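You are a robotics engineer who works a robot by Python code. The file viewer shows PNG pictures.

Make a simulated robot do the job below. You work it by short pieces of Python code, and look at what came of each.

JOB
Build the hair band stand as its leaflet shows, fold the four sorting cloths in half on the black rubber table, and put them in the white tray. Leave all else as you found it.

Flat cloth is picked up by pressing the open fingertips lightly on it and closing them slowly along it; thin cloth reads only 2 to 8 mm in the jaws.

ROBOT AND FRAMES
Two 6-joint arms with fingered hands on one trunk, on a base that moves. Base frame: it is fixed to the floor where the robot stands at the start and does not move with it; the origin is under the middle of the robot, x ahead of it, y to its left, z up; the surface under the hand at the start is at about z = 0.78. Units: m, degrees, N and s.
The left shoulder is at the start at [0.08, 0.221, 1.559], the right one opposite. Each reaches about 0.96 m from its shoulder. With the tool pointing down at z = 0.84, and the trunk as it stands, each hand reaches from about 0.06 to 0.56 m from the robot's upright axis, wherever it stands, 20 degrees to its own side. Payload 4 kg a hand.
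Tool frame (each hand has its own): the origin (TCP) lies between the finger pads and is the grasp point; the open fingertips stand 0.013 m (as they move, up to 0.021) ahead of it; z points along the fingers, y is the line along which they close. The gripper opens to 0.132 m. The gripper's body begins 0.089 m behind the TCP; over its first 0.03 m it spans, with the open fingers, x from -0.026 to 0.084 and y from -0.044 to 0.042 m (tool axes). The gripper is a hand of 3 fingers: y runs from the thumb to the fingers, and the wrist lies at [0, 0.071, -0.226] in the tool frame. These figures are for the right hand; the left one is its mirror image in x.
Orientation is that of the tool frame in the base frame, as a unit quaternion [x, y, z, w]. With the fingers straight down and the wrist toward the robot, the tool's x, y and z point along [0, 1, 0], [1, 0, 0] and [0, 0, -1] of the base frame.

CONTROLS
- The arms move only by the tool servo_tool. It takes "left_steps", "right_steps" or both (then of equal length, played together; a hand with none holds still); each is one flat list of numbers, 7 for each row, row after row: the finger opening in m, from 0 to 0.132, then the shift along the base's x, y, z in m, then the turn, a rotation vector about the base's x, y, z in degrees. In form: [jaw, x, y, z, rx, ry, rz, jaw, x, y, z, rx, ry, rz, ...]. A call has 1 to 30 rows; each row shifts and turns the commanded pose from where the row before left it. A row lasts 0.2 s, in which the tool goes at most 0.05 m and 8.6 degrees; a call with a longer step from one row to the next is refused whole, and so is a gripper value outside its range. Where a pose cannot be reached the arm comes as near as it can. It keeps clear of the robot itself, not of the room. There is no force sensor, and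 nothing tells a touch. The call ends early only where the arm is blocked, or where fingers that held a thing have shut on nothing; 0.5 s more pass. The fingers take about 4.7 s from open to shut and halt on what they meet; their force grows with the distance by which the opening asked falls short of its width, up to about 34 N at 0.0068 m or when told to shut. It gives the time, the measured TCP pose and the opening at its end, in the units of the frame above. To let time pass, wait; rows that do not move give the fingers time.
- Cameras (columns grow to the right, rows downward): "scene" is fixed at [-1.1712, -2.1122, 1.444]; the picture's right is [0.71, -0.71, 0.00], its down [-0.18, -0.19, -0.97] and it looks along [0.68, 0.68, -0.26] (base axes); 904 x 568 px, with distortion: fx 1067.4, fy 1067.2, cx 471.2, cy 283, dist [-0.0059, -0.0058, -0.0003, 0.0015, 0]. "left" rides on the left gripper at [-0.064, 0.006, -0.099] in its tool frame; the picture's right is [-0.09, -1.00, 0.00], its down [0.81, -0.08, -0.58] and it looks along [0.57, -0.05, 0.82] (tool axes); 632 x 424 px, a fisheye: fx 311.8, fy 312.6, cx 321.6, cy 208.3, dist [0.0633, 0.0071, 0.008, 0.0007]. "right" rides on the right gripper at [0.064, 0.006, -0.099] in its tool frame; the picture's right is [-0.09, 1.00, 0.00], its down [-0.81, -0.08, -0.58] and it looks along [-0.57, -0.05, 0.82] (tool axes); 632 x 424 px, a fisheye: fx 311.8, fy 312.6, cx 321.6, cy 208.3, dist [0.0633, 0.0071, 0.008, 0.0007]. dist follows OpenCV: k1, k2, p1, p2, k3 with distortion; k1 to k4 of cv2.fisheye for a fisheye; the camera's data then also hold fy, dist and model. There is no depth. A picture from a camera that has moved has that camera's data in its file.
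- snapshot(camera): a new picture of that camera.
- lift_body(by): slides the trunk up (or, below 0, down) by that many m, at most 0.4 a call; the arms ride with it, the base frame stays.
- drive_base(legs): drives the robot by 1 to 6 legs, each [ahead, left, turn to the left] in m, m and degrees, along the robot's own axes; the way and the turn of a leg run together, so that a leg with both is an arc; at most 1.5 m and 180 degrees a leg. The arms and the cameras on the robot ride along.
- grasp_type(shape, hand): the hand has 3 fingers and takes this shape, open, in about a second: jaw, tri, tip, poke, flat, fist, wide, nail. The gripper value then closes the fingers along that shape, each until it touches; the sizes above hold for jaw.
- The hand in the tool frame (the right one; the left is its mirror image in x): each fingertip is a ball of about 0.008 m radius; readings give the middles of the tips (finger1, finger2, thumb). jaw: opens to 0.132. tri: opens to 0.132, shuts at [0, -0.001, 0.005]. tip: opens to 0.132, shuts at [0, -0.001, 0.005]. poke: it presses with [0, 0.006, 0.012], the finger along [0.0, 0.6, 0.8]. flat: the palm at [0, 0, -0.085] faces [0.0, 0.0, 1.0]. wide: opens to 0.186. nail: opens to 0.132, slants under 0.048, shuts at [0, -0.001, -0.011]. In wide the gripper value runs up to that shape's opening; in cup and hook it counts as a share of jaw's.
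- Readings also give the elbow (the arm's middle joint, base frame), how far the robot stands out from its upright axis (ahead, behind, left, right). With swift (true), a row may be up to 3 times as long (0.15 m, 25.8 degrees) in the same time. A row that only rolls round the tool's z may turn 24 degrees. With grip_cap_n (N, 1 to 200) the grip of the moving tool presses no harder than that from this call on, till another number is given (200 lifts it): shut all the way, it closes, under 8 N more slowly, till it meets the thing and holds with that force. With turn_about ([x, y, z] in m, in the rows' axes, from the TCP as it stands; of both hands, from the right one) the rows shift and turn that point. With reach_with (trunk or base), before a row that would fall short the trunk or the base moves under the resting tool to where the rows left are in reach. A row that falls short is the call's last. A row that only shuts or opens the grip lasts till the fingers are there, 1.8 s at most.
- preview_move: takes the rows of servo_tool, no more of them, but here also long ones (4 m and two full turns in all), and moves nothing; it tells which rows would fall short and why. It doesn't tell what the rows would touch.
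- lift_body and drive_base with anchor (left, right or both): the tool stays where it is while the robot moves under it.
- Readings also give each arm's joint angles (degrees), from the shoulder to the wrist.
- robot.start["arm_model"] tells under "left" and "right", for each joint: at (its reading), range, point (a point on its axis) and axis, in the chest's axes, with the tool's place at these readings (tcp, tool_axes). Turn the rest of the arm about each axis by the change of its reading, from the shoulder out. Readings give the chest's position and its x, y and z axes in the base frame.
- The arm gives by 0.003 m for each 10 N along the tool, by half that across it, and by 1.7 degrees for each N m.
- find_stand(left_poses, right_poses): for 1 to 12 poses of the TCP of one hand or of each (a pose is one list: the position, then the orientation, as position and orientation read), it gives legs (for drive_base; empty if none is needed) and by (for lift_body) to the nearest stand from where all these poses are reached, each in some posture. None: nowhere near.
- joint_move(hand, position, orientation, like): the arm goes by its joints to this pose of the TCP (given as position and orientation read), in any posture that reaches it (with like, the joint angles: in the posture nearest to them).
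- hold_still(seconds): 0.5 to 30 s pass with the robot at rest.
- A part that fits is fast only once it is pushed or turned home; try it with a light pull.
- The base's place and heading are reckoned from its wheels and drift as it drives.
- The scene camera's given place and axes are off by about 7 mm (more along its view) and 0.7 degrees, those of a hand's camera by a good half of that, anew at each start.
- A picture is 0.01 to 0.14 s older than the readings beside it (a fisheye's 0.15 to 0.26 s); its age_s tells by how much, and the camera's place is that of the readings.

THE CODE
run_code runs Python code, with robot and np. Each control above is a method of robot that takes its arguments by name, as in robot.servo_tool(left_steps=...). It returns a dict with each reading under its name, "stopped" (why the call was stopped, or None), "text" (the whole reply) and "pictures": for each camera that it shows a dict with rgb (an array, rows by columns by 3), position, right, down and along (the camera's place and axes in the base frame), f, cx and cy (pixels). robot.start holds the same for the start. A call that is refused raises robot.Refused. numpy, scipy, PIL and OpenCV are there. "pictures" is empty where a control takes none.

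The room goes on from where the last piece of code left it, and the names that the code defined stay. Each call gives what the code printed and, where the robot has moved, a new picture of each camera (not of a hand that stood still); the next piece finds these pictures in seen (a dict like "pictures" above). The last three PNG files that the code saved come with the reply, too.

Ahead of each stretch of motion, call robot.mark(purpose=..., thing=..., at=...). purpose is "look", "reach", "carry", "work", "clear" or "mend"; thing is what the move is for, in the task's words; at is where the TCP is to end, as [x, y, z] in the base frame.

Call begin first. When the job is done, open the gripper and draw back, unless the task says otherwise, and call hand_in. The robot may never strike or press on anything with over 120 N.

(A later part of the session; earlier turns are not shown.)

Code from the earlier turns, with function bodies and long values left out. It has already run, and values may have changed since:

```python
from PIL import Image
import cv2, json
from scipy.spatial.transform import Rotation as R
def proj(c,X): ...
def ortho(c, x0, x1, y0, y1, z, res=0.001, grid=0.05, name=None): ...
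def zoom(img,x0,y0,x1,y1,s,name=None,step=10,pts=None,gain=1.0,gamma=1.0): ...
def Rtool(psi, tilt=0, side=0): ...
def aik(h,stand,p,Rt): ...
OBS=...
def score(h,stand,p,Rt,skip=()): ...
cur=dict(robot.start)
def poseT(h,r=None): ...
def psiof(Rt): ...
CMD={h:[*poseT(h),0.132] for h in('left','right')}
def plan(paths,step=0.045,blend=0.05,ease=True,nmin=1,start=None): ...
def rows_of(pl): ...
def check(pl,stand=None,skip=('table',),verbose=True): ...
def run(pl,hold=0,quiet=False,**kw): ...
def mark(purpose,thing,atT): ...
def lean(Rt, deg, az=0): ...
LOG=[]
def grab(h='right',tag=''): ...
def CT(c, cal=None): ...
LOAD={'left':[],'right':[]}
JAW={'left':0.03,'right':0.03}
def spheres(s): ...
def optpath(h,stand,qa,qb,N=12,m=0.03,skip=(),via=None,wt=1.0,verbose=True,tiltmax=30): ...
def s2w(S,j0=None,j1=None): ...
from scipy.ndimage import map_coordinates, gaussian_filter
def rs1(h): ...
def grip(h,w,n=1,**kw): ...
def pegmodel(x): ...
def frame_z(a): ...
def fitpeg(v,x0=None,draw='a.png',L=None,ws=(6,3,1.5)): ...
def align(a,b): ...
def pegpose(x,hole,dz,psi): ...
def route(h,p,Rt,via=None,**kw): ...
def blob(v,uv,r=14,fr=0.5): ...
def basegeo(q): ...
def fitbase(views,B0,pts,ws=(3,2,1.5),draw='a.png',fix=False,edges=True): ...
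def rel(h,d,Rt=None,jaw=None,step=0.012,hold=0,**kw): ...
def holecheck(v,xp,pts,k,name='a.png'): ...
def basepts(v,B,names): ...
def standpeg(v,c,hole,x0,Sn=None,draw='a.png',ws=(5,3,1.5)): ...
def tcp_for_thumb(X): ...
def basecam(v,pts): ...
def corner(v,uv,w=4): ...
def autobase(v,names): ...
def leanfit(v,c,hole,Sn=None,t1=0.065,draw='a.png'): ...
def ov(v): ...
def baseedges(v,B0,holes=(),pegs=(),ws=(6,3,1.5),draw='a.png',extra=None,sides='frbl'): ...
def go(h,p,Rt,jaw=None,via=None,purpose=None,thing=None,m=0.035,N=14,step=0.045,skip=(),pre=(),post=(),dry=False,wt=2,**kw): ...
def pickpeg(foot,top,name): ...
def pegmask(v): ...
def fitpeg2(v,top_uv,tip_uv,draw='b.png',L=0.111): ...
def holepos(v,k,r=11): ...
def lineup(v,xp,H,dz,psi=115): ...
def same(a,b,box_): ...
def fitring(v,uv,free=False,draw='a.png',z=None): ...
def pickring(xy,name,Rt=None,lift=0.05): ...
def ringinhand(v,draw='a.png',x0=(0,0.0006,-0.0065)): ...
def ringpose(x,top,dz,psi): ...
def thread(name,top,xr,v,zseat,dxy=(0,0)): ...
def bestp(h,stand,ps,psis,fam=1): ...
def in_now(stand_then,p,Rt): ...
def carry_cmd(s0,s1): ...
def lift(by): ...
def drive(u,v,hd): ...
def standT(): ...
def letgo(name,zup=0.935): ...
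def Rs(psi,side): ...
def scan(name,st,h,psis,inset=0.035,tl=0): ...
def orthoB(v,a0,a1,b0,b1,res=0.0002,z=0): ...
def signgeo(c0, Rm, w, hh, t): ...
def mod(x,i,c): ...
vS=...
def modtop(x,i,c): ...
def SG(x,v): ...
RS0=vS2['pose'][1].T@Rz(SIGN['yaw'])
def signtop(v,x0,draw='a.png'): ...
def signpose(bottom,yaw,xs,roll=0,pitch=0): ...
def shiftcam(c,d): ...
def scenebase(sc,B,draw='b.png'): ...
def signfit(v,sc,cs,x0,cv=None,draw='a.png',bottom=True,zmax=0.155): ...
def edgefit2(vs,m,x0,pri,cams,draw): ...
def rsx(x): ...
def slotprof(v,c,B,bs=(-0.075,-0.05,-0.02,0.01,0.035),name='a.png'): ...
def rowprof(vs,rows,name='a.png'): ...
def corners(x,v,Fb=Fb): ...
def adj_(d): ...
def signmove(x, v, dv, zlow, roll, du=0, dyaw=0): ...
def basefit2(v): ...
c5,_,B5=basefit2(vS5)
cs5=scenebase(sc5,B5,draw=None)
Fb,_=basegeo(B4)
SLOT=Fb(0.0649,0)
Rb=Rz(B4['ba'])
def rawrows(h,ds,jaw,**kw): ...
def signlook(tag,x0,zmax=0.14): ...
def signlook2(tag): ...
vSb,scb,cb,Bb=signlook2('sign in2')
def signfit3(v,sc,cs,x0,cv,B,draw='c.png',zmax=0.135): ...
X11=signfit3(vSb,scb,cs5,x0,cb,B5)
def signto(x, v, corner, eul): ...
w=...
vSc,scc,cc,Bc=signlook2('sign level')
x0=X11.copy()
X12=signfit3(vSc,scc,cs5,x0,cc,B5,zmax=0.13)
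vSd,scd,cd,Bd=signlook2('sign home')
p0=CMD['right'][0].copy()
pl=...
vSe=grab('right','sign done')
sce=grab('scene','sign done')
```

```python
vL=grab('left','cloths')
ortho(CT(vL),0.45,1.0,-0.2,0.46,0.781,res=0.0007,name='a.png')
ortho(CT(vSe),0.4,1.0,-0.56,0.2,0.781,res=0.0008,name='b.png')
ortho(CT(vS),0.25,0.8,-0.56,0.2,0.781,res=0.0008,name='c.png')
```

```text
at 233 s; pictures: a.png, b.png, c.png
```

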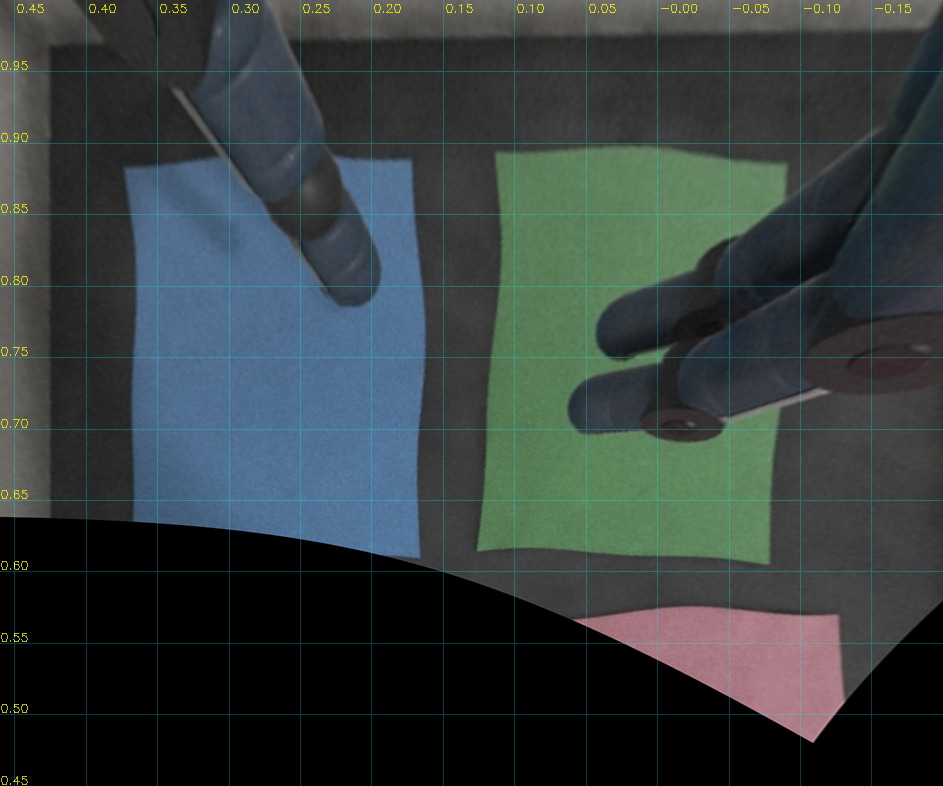

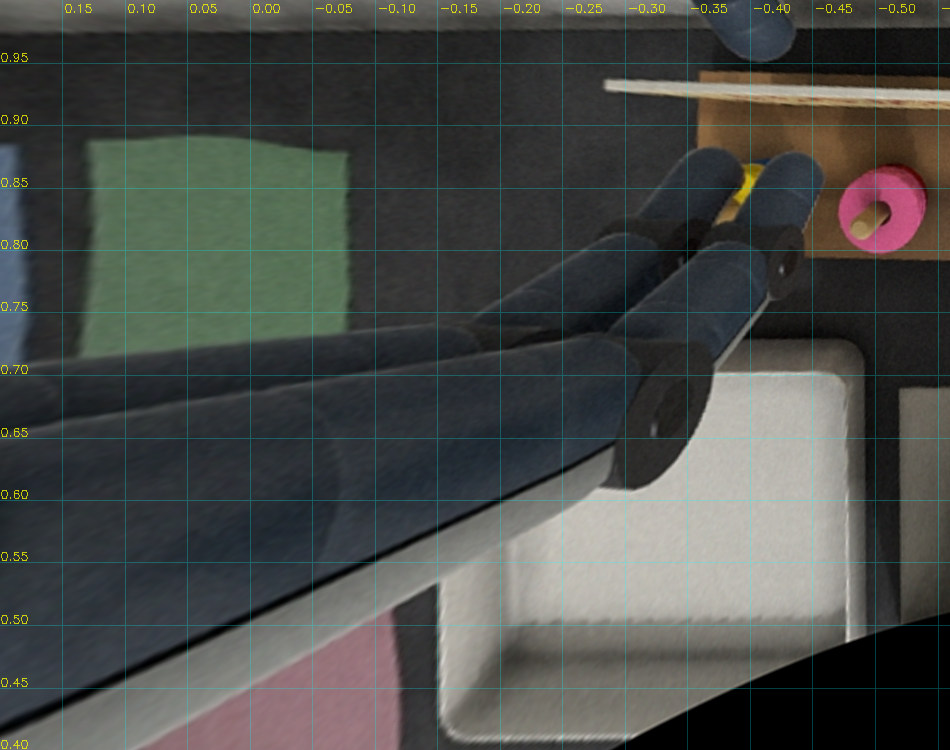

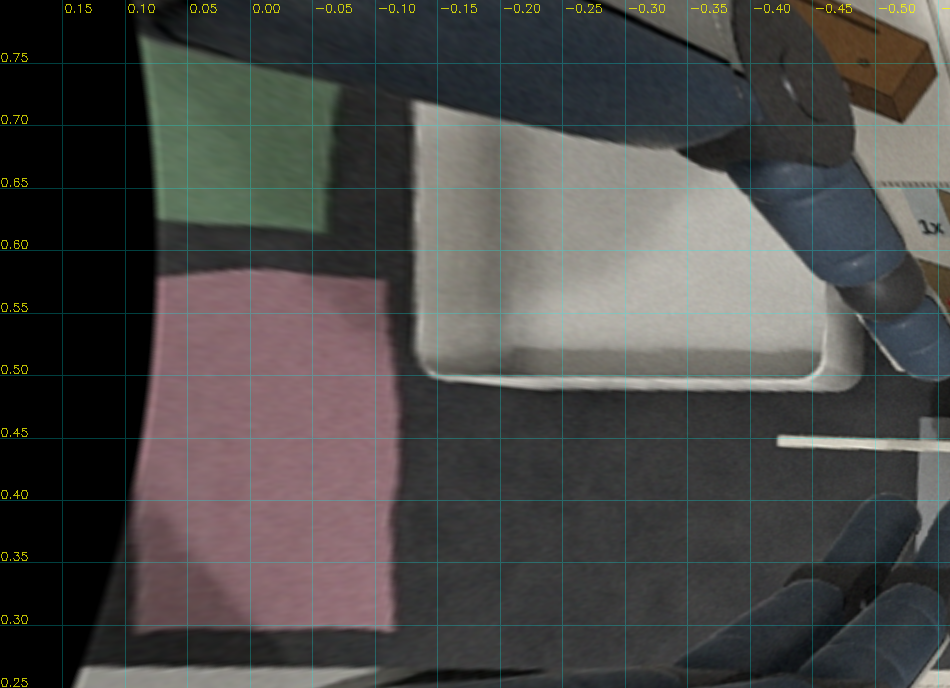

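```python
def armgap(sl,sr):
    a,b=spheres(sl),spheres(sr); return (np.linalg.norm(a[:,None,:3]-b[None,:,:3],axis=2)-a[:,None,3]-b[None,:,3]).min()
def check2(pl,stand=None,skip=('table',)):
    stand=stand or standT(); check(pl,stand,skip); g=[]
    n=len(next(iter(pl.values()))[0])
    for i in range(n):
        s={h:(aik(h,stand,pl[h][0][i],pl[h][1][i].as_matrix()) if h in pl else aik(h,stand,*CMD[h][:2])) for h in('left','right')}
        if s['left'] and s['right']: g.append(armgap(s['left'],s['right']))
    print('arm gap %.3f@%d'%(min(g),np.argmin(g)))
def prev(pl):
    r=robot.preview_move(**{h+'_steps':[float(x) for x in rows_of(v)[:30].ravel()] for h,v in pl.items()}); ok='every row' in r['text'] and 'short' not in r['text']
    if not ok: print(r['text'][:900])
    return ok
def Rc(psi,tilt=1.5,ln=0):
    # psi~180; tilt>0 lowers the thumb; ln>0 points the fingers away from the robot
    Rt=Rtool(psi,tilt=-tilt if False else 0); Rt=Rt@R.from_rotvec([np.radians(-tilt),0,0]).as_matrix()
    return lean(Rt,ln,psi-180)
Rt=Rc(180); print('thumb z - finger z',(Rt@[0,-0.026,0.004])[2]-(Rt@[0,0.026,0.0055])[2], cur['left_fingertips'],cur['right_fingertips'])
st=standT(); JAW['left']=JAW['right']=0.04; rs1('left'); print(CMD['left'][0],st)
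pLh=np.array([0.855,0.083,0.85]); pRh=np.array([0.852,-0.060,0.85]); Rg=Rc(177.5)
for h,p in (('left',pLh),('right',pRh)):
    for q in (p,p-[0,0,0.057],p+[-0.11,0,0.04],p+[-0.2,0,-0.05]):
        sc_,s,k=score(h,st,q,Rg,skip=('table',)); print(h,np.round(q,3),round(sc_,3),k,np.round(s['q']))
qa=aik('right',st,*CMD['right'][:2])['q']; qb=aik('right',st,pRh,Rg)['q']
SR=optpath('right',st,qa,qb,N=22,m=0.045,wt=2,tiltmax=35)
for s in SR: print(np.round(s['p'],3),round(psiof(s['Rt'])),round(np.degrees(np.arccos(-s['Rt'][2,2]))),np.round(s['q']))
```

```text
thumb z - finger z 0.00013828467545393217 [[-0.0113, 0.0378, 0.0053], [0.0122, 0.0378, 0.0052], [-0.0004, -0.0389, 0.0036]] [[0.0124, 0.0203, 0.0061], [-0.0125, 0.0194, 0.0055], [-0.0002, -0.0208, 0.0038]]
[0.6783 0.1546 0.9424] (0.25106499493668094, 0.006432140280438312, 1.4897, -0.40000000000000213)
left [0.855 0.083 0.85 ] 0.034 joint [-17.  16.   0.  70. -12. -49. 161.]
left [0.855 0.083 0.793] 0.046 joint [-17.  19.   0.  55. -15. -38. 157.]
left [0.745 0.083 0.89 ] 0.043 joint [-22.  -1.   0.  98. -14. -61. 158.]
left [0.655 0.083 0.8  ] 0.074 col [-28. -12.   0.  93. -21. -48. 144.]
right [ 0.852 -0.06   0.85 ] 0.061 joint [-19.  17.   0.  68. -17. -51. 152.]
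right [ 0.852 -0.06   0.793] 0.077 joint [-19.  20.   0.  54. -21. -40. 146.]
right [ 0.742 -0.06   0.89 ] 0.067 joint [-25.  -0.   0.  97. -18. -63. 150.]
right [ 0.652 -0.06   0.8  ] 0.078 col [-32. -11.   0.  92. -26. -52. 135.]
cost 0.066 len 0.53 jlen [ 49.  20.   0.  24.  88.  97. 302.] wall 0.044 bp1 0.045 sign2 0.044 joint 8.856
[ 0.911 -0.522  1.001] 177 4 [  29.   36.    0.   64.   15.  -64. -150.]
[ 0.891 -0.503  1.011] -171 4 [  29.   33.    0.   71.   21.  -73. -140.]
[ 0.878 -0.483  1.013] -158 5 [  29.   31.    0.   74.   26.  -81. -129.]
[ 0.868 -0.461  1.009] -144 6 [  28.   29.    0.   77.   29.  -87. -118.]
[ 0.862 -0.439  0.998] -130 8 [  26.   28.    0.   78.   31.  -92. -106.]
[ 0.859 -0.417  0.983] -115 11 [ 24.  26.   0.  78.  31. -97. -93.]
[ 0.856 -0.396  0.966] -100 13 [  22.   25.    0.   77.   30. -101.  -80.]
[ 0.855 -0.375  0.948] -85 16 [  20.   23.    0.   77.   28. -104.  -67.]
[ 0.855 -0.355  0.929] -70 19 [  17.   22.    0.   76.   24. -105.  -53.]
[ 0.854 -0.336  0.911] -54 22 [  15.   20.    0.   75.   18. -106.  -38.]
[ 0.854 -0.317  0.895] -37 24 [  12.   19.    0.   74.   12. -106.  -23.]
[ 0.852 -0.298  0.883] -19 25 [  10.   19.    0.   73.    5. -106.   -8.]
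[ 0.849 -0.279  0.874] 0 24 [   7.   19.    0.   72.   -2. -106.    8.]
[ 0.846 -0.26   0.868] 19 22 [   4.   19.    0.   70.   -9. -105.   23.]
[ 0.843 -0.241  0.864] 37 20 [   2.   19.    0.   69.  -16. -102.   38.]
[ 0.841 -0.222  0.861] 55 17 [ -1.  19.   0.  69. -21. -98.  53.]
[ 0.841 -0.202  0.86 ] 73 15 [ -4.  19.   0.  69. -25. -93.  67.]
[ 0.84  -0.183  0.858] 90 13 [ -7.  19.   0.  69. -28. -87.  81.]
[ 0.841 -0.163  0.858] 107 11 [ -9.  18.   0.  69. -29. -80.  94.]
[ 0.843 -0.143  0.857] 123 10 [-11.  18.   0.  69. -28. -74. 106.]
[ 0.845 -0.122  0.855] 138 8 [-14.  18.   0.  69. -27. -68. 118.]
[ 0.847 -0.102  0.854] 152 6 [-16.  18.   0.  69. -24. -62. 129.]
[ 0.849 -0.081  0.852] 165 4 [-18.  17.   0.  69. -21. -56. 141.]
[ 0.852 -0.06   0.85 ] 178 2 [-19.  17.   0.  68. -17. -51. 152.]
at 233 s; pictures: none, as the robot has not moved
```

```python
qa=aik('left',st,*CMD['left'][:2])['q']; qb=aik('left',st,pLh,Rg)['q']
SL=optpath('left',st,qa,qb,N=8,m=0.045,wt=2)
pl=plan({'right':s2w(SR[1:],0.024,0.038),'left':s2w(SL[1:],0.06,0.038)},blend=0.012,step=0.066); check2(pl)
rw=rows_of(pl['right']); print(len(rw),np.linalg.norm(rw[:,1:4],axis=1).max(),np.linalg.norm(rw[:,4:],axis=1).max())
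ok=prev(pl); print(ok)
```

```text
cost 0.015 len 0.21 jlen [ 6. 20.  0. 40. 29. 55. 63.] joint 17.776
right 34 rows; wall 0.024@0 tray 0.059@19 base 0.084@14 bp2 0.088@0 bp1 0.044@10 r1 0.058@12 sign2 0.037@0 joint 8.652@15 reach 0.074@0 sing 50.535@34 | max dq 10.0 end [-19.  17.   0.  68. -17. -51. 152.]
left 34 rows; wall 0.080@34 col 0.095@0 joint 11.105@0 reach 0.091@34 sing 49.193@34 | max dq 2.0 end [-17.  16.   0.  70. -12. -49. 161.]
arm gap 0.049@34
34 0.020594587081605647 11.113939002329888
True
at 233 s; pictures: scene
```

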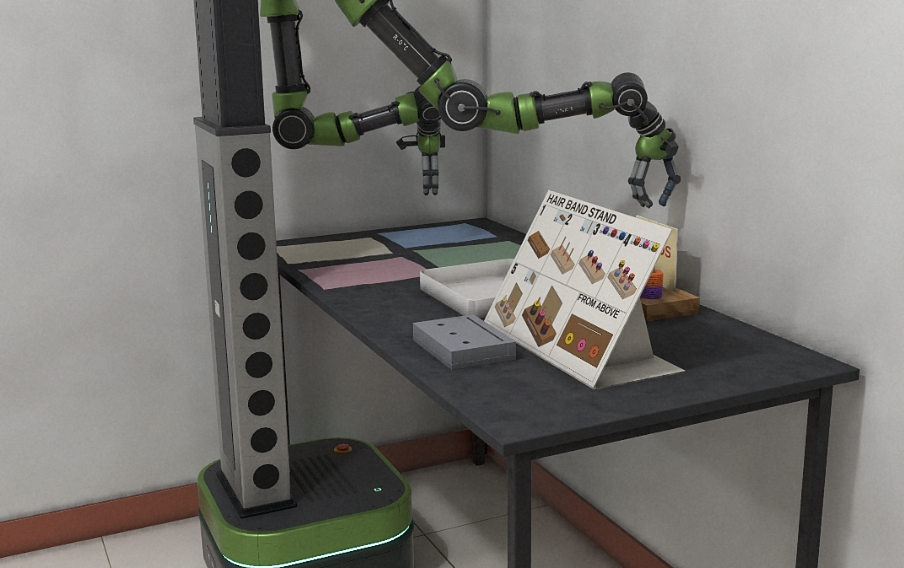

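```python
pl=plan({'right':s2w(SR[1:],0.024,0.038),'left':s2w(SL[1:],0.06,0.038)},blend=0.012,step=0.078); rw=rows_of(pl['right']); print(len(rw),np.linalg.norm(rw[:,4:],axis=1).max())
assert len(rw)<=30 and prev(pl)
mark('reach','green sorting cloth',pRh); run(pl,swift=True)
gL,gR=grab('left','green hover'),grab('right','green hover')
a=ortho(CT(gL),0.58,0.98,-0.14,0.18,0.782,res=0.0006); b=ortho(CT(gR),0.58,0.98,-0.14,0.18,0.782,res=0.0006); Image.fromarray(np.hstack([a,b])).save('a.png')
```

```text
29 13.134655184571526
right at [ 0.8524 -0.06    0.849 ] psi 177.3 err mm [ 0.4 -0.  -1. ] deg [ 0.04 -0.01 -0.2 ] jaw 0.0382 q [-19.4, 16.8, 0.0, 68.8, -17.4, -50.3, -151.5] chest z 1.4897
left at [0.855  0.0843 0.8495] psi 177.7 err mm [-0.   1.3 -0.5] deg [-0.36  0.01  0.22] jaw 0.0398 q [-16.6, 15.7, 0.0, 70.4, -11.9, -49.0, -160.4] chest z 1.4897
at 239 s; pictures: scene, right, left, a.png
```

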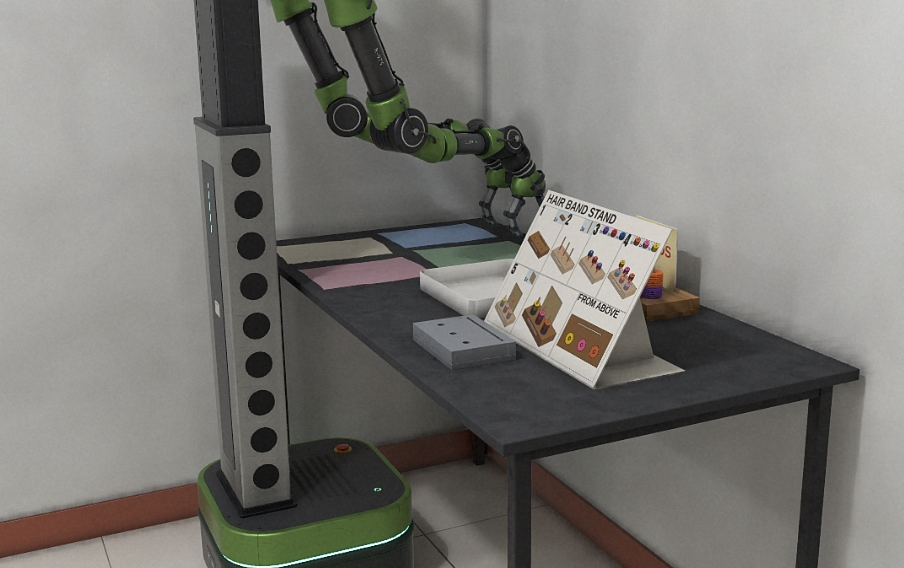

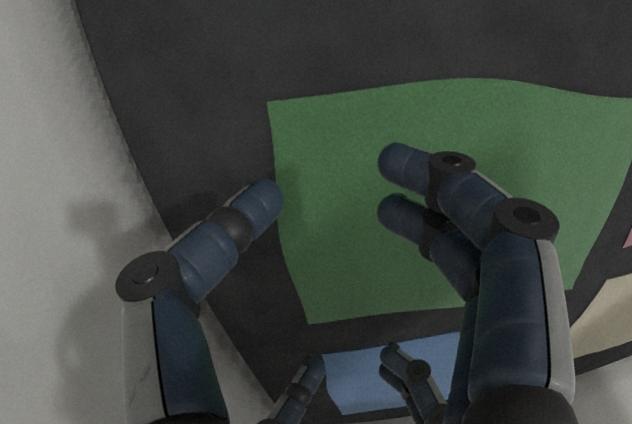

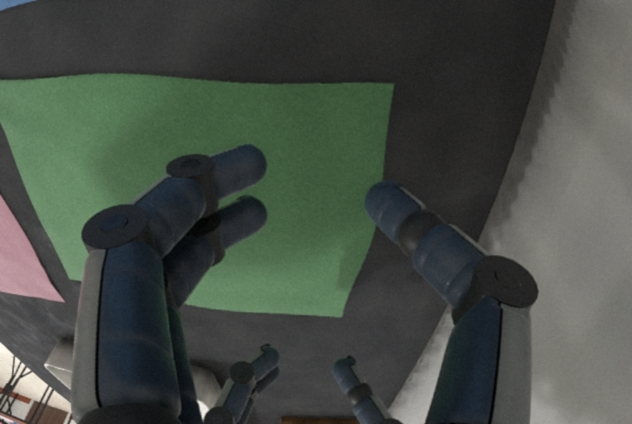

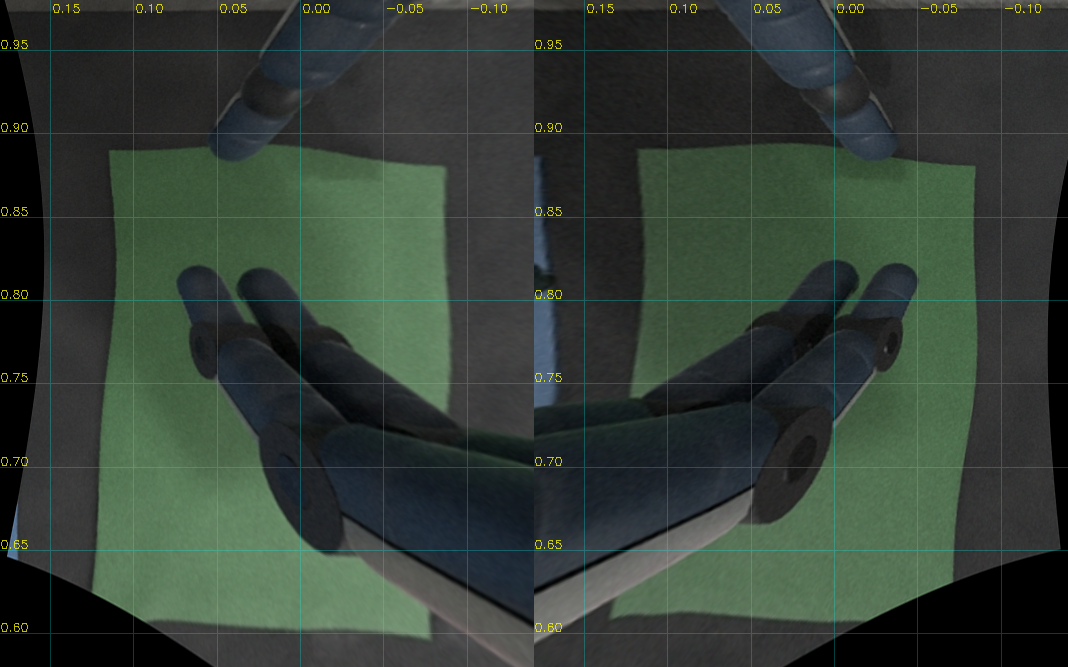

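```python
HS=('left','right')
def both(paths,step=0.03,blend=0.01,hold=0,chk=True,**kw):
    pl=plan(paths,step=step,blend=blend)
    if chk: check2(pl)
    return run(pl,hold=hold,**kw)
def tipsT(h):
    p,Rt=poseT(h); return p+np.array(cur[h+'_fingertips'])@Rt.T
def look2(tag,u0=0.58,u1=0.98,v0=-0.14,v1=0.18,z=0.784,res=0.0006):
    a,b=grab('left',tag),grab('right',tag)
    Image.fromarray(np.hstack([ortho(CT(a),u0,u1,v0,v1,z,res=res),ortho(CT(b),u0,u1,v0,v1,z,res=res)])).save('a.png'); return a,b
pL=np.array([0.855,0.084,0.795]); pR=np.array([0.8462,-0.056,0.7955])
mark('reach','green sorting cloth',pR)
rows={}
for h,p in zip(HS,(pL,pR)):
    p0=CMD[h][0]; P_=np.array([p0,p0+(p+[0,0,0.03]-p0)*0.6,p+[0,0,0.02],p+[0,0,0.008],p+[0,0,0.003],p,p]); rows[h]=(P_,R.from_matrix([CMD[h][1]]*len(P_)),np.full(len(P_),0.038))
run(rows)
for h in HS: print(h,np.round(tipsT(h),4).tolist())
gL,gR=grab('left','green touch'),grab('right','green touch')
```

```text
left at [0.8558 0.0848 0.7958] psi 177.5 err mm [0.8 0.8 0.8] deg [-0.34 -0.15  0.06] jaw 0.039 q [-16.5, 18.6, 0.0, 56.9, -14.4, -38.5, -157.0] chest z 1.4898
right at [ 0.8463 -0.0568  0.7953] psi 177.3 err mm [ 0.1 -0.8 -0.2] deg [-0.   -0.26 -0.2 ] jaw 0.0382 q [-20.0, 18.9, 0.0, 56.4, -21.3, -40.6, -145.8] chest z 1.4898
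left [[0.8288, 0.0978, 0.791], [0.8277, 0.0741, 0.7916], [0.8843, 0.0838, 0.7915]]
right [[0.8189, -0.0672, 0.7916], [0.8212, -0.0437, 0.7908], [0.8736, -0.0576, 0.7903]]
at 241 s; pictures: scene, right, left
```

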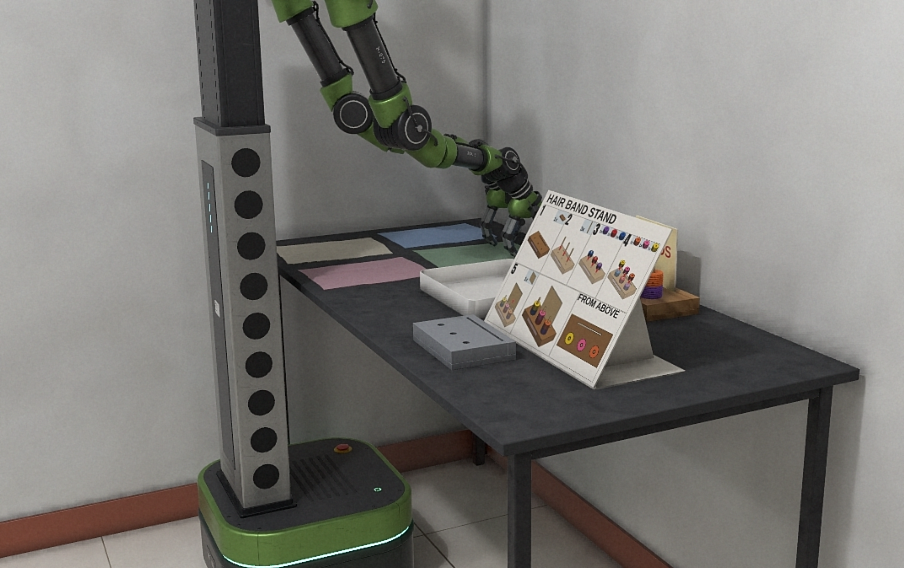

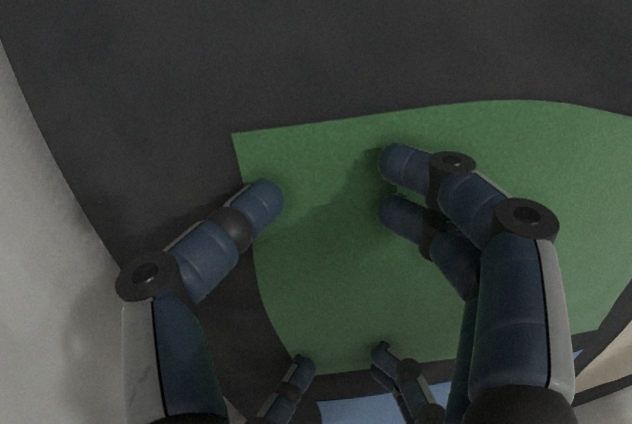

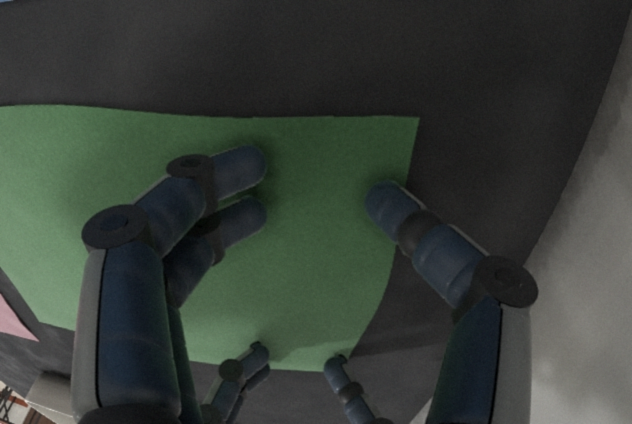

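```python
def closeboth(w0,dz=-0.001,du=0.0,cap=15,dw=0.004):
    ws=list(np.arange(w0-dw,0.002,-dw))+[0.0,0.0]; n=len(ws); pl={}
    for h in HS:
        p0=CMD[h][0]; f=np.r_[0,np.minimum(np.arange(1,n+1)/(n-1),1)]
        P_=p0+np.outer(np.r_[0,np.ones(n)],[0,0,dz])+np.outer(f,du*-CMD[h][1][:,1]*[1,1,0]); pl[h]=(P_,R.from_matrix([CMD[h][1]]*(n+1)),np.r_[w0,ws])
    r=run(pl,grip_cap_n=cap)
    for h in HS: print(h,cur[h+'_gripper_width'],np.round(tipsT(h),4).tolist())
    return r
mark('work','green sorting cloth',pR)
closeboth(0.038)
gL,gR=grab('left','green pinch'),grab('right','green pinch')
a=zoom(gL,200,80,460,424,2.1,step=0,gamma=0.7); b=zoom(gR,180,80,440,424,2.1,step=0,gamma=0.7); Image.fromarray(np.hstack([a,b])).save('a.png')
```

```text
left at [0.8559 0.0848 0.7951] psi 177.7 err mm [0.9 0.8 1.1] deg [-0.34 -0.15  0.21] jaw 0.0 q [-16.5, 18.7, 0.0, 56.7, -14.5, -38.3, -156.9] chest z 1.4897
right at [ 0.8467 -0.0566  0.795 ] psi 177.3 err mm [ 0.5 -0.6  0.5] deg [-0.02 -0.1  -0.2 ] jaw 0.0 q [-20.0, 19.0, 0.0, 56.2, -21.4, -40.6, -145.8] chest z 1.4897
left 0.0 [[0.8547, 0.0977, 0.7903], [0.8528, 0.0728, 0.7896], [0.858, 0.0851, 0.7909]]
right 0.0 [[0.8441, -0.069, 0.7897], [0.8456, -0.0448, 0.7901], [0.8493, -0.0565, 0.7911]]
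at 247 s; pictures: scene, right, left, a.png
```

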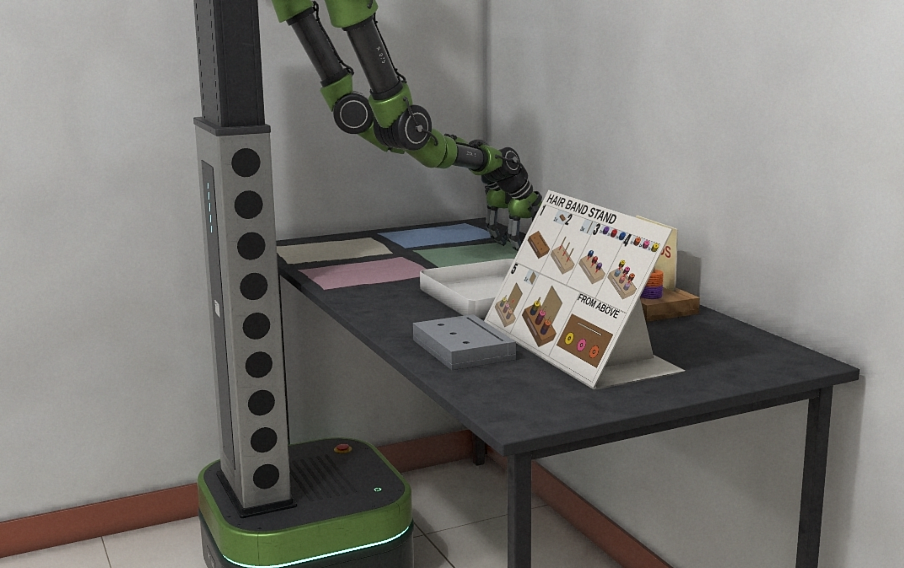

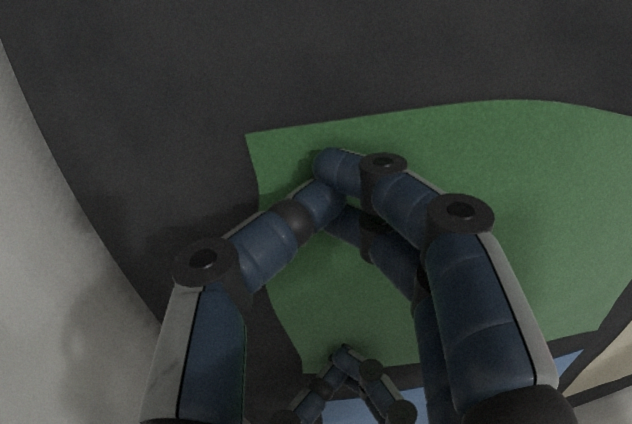

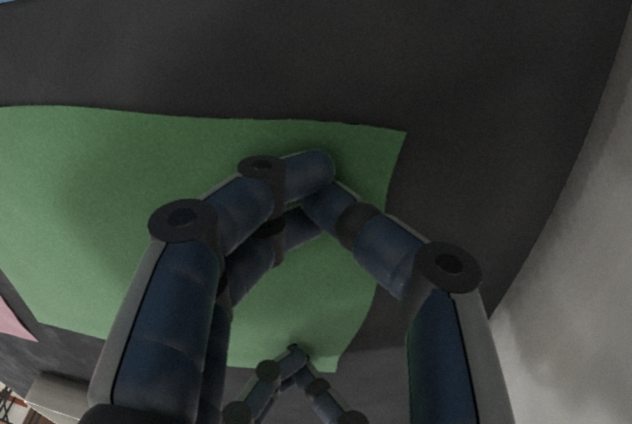

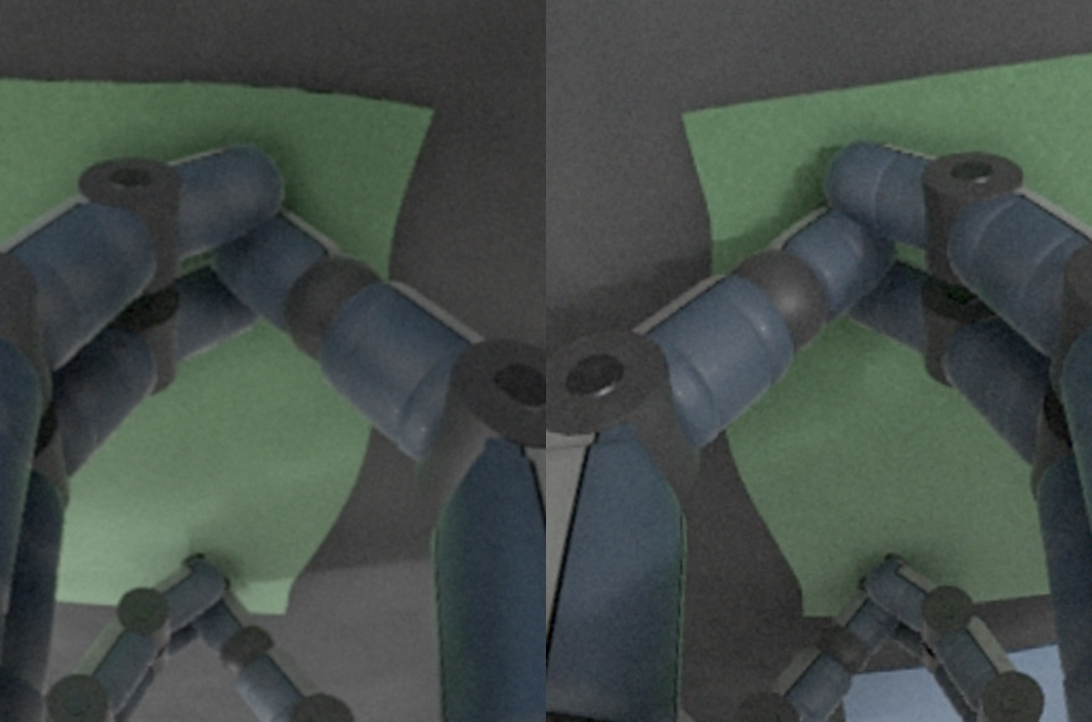

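```python
def greenness(im):
    f=im.astype(float); return f[...,1]-0.5*(f[...,0]+f[...,2])
def outline(v,p0,p1,n=140,w=0.02,z=0.7835,fn=greenness):
    c=CT(v); p0,p1=np.array(p0),np.array(p1); t=(p1-p0)/np.linalg.norm(p1-p0); nr=np.array([-t[1],t[0]]); ss=np.linspace(0,1,n); dd=np.arange(-w,w,0.0002); g=fn(v['rgb']); out=[]
    for s in ss:
        X=p0+(p1-p0)*s+dd[:,None]*nr; uv=proj(c,np.c_[X,np.full(len(X),z)]); a=map_coordinates(g,[uv[:,1],uv[:,0]],order=1,mode='nearest'); lo,hi=a[:15].mean(),a[-15:].mean()
        f=np.clip((a-lo)/(hi-lo+1e-9),0,1); out.append((s*np.linalg.norm(p1-p0),w-f.sum()*0.0002 if abs(hi-lo)>8 else np.nan))
    return np.array(out)
hv=[l for l in LOG if l['tag']=='green hover']; pn=[l for l in LOG if l['tag']=='green pinch']; tc=[l for l in LOG if l['tag']=='green touch']
im=np.full((900,1150,3),255,np.uint8)
for k,(vs,p0,p1) in enumerate([((hv[0],tc[0],pn[0]),(0.888,0.1155),(0.615,0.122)),((hv[1],tc[1],pn[1]),(0.878,-0.085),(0.61,-0.078)),((hv[0],tc[0],pn[0]),(0.888,0.113),(0.884,-0.083))]):
    for v,col in zip(vs,[(0,0,0),(0,0,255),(255,0,0)]):
        o=outline(v,p0,p1,w=0.014); o=o[np.isfinite(o[:,1])]
        for x,y in o: cv2.circle(im,(int(20+x*4000),int(150+300*k-y*12000)),2,col,-1)
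for x in np.arange(0,0.285,0.02): cv2.line(im,(int(20+x*4000),0),(int(20+x*4000),900),(210,210,210),1)
Image.fromarray(im).save('a.png')
zoom(pn[0],280,90,440,200,7,'b.png',step=0,gamma=0.6)
```

```text
at 247 s; pictures: a.png, b.png
```

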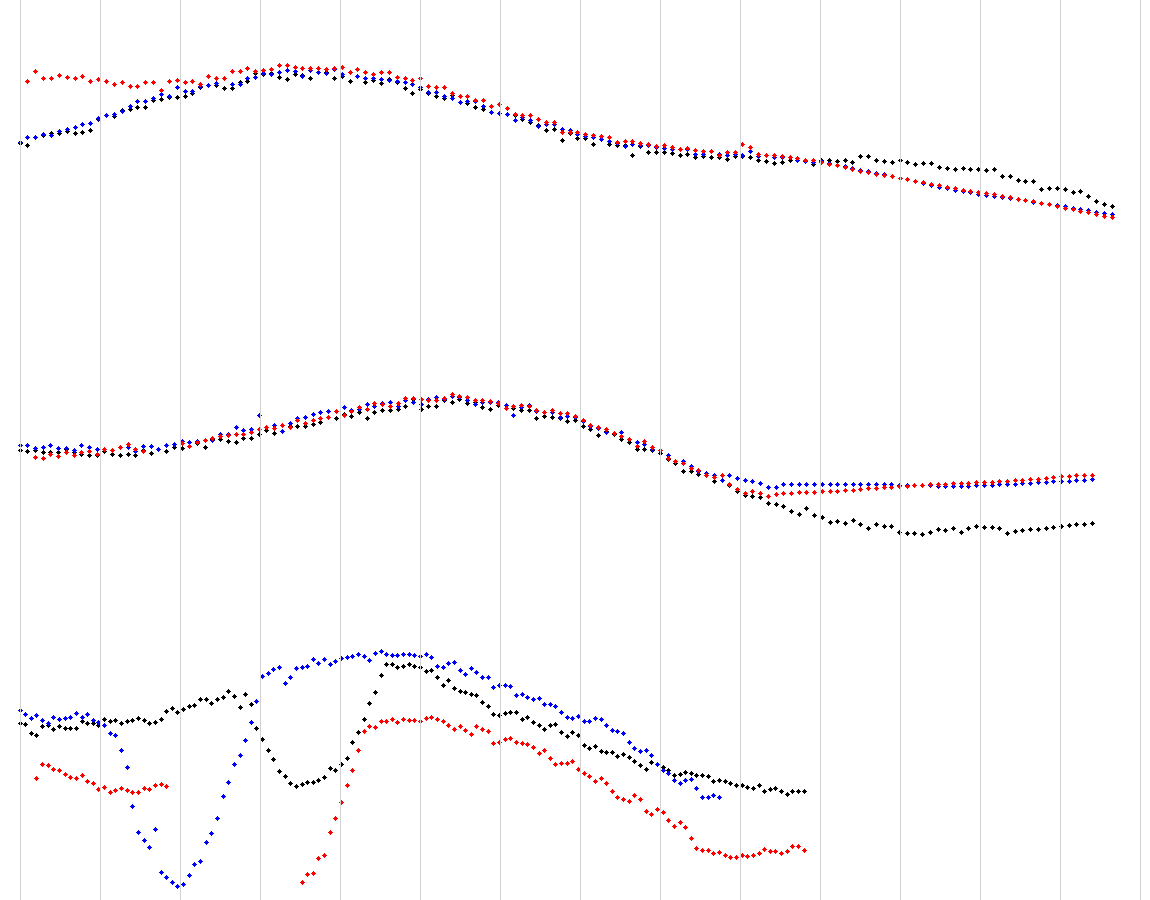

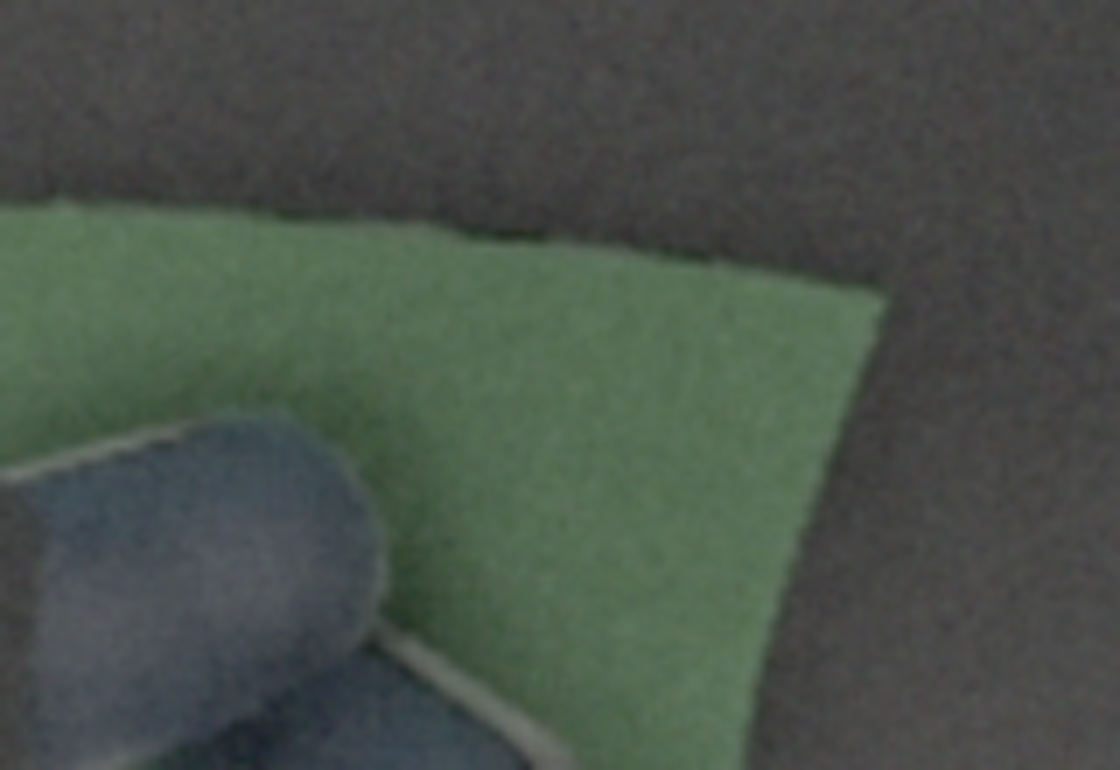

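```python
ims=[]
for k in (0,1):
    a,b=tc[k]['rgb'].astype(float),pn[k]['rgb'].astype(float)
    d=np.clip(128+3*(b-a*(b.mean()/a.mean())),0,255).astype(np.uint8); ims.append(d)
Image.fromarray(np.vstack(ims)).resize((948,1272)).save('a.png')
s1=grab('scene','pinch'); zoom(s1,380,200,560,290,6,'b.png',step=20)
```

```text
at 247 s; pictures: a.png, b.png
```

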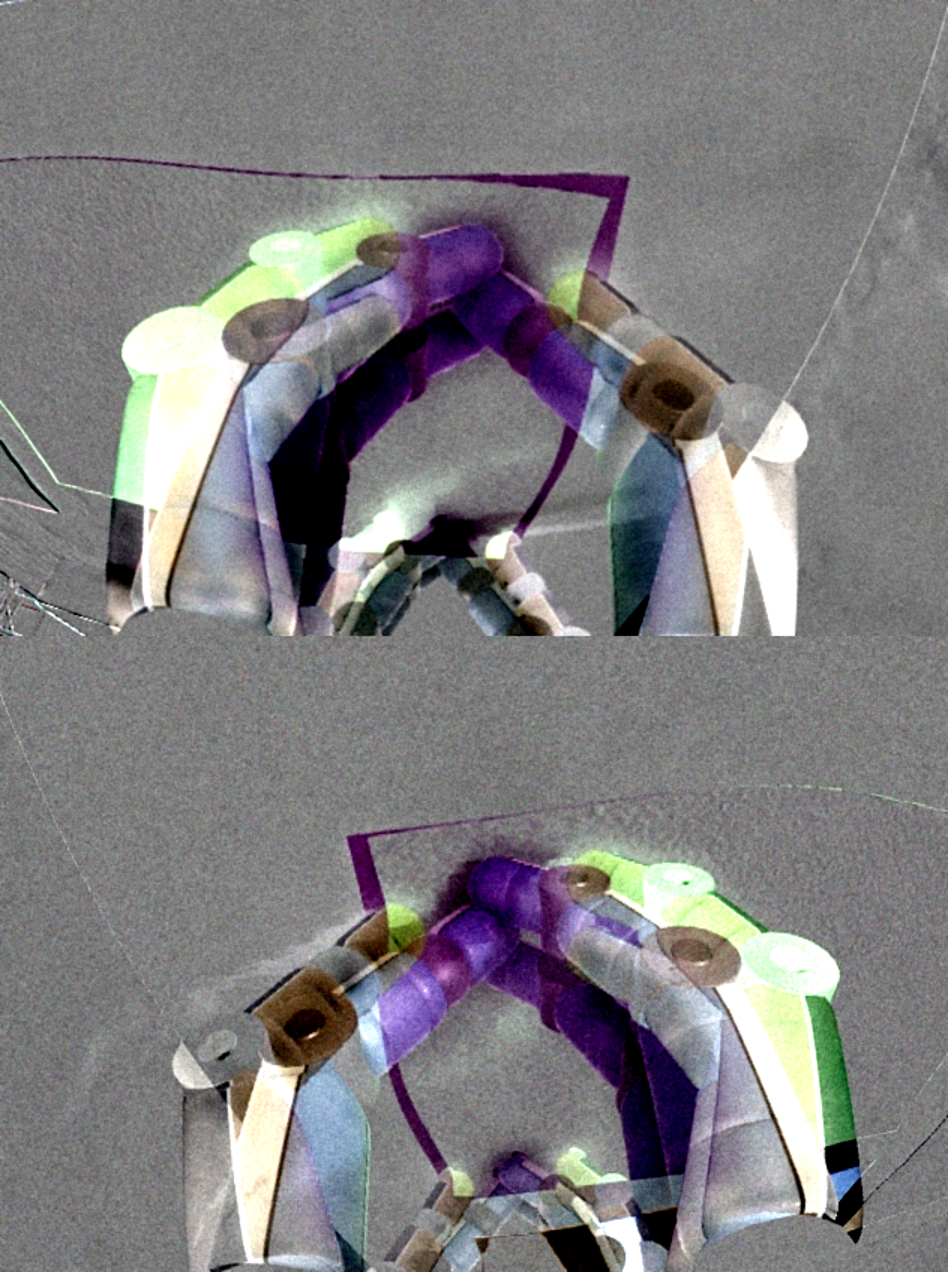

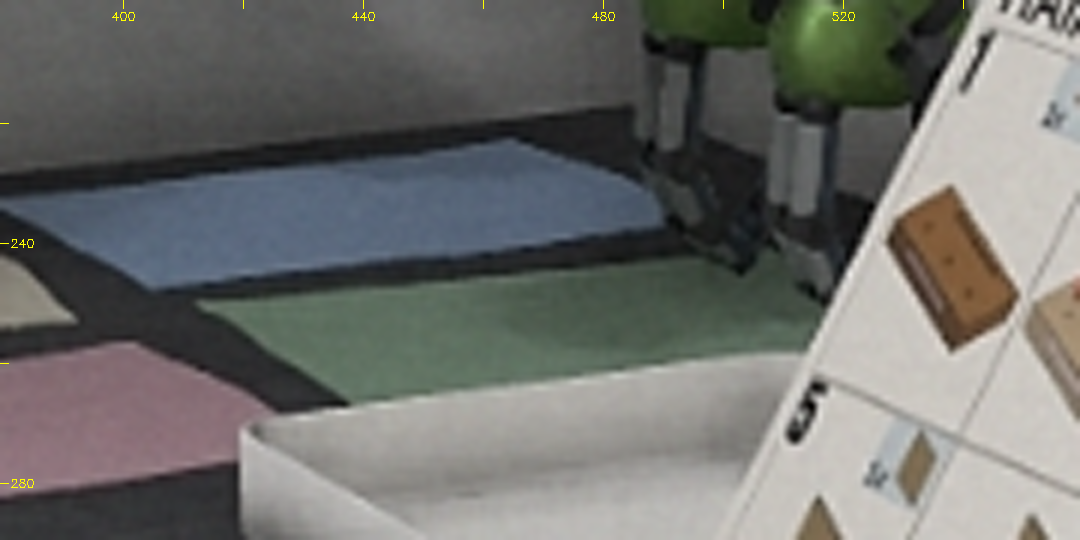

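```python
W=0.064; off=W/2+0.0095
pL=np.array([0.8855-0.008-off,0.082,0.7925]); pR=np.array([0.877-0.008-off,-0.054,0.793])
mark('mend','green sorting cloth',pR)
rows={}
for h,p in zip(HS,(pL,pR)):
    p0=CMD[h][0]; pu=p+[0,0,0.024]
    P_=np.array([p0,p0+[0,0,0.012],p0+[0,0,0.022]]+[p0+[0,0,0.022]+(pu-p0-[0,0,0.022])*f for f in np.linspace(0.1,1,9)]); J=np.r_[0,0.004,np.full(len(P_)-2,W)]
    rows[h]=(P_,R.from_matrix([CMD[h][1]]*len(P_)),J)
run(rows)
g1=look2('green reopen')
```

```text
left at [0.8362 0.0827 0.8165] psi 177.7 err mm [ 0.2  0.7 -0. ] deg [-0.36  0.01  0.22] jaw 0.0635 q [-17.4, 14.0, 0.0, 67.2, -13.6, -44.4, -157.7] chest z 1.4897
right at [ 0.8279 -0.0545  0.8164] psi 177.3 err mm [ 0.4 -0.5 -0.6] deg [ 0.04 -0.01 -0.2 ] jaw 0.0634 q [-21.1, 14.4, 0.0, 66.5, -20.0, -46.4, -147.4] chest z 1.4897
at 250 s; pictures: scene, right, left, a.png
```

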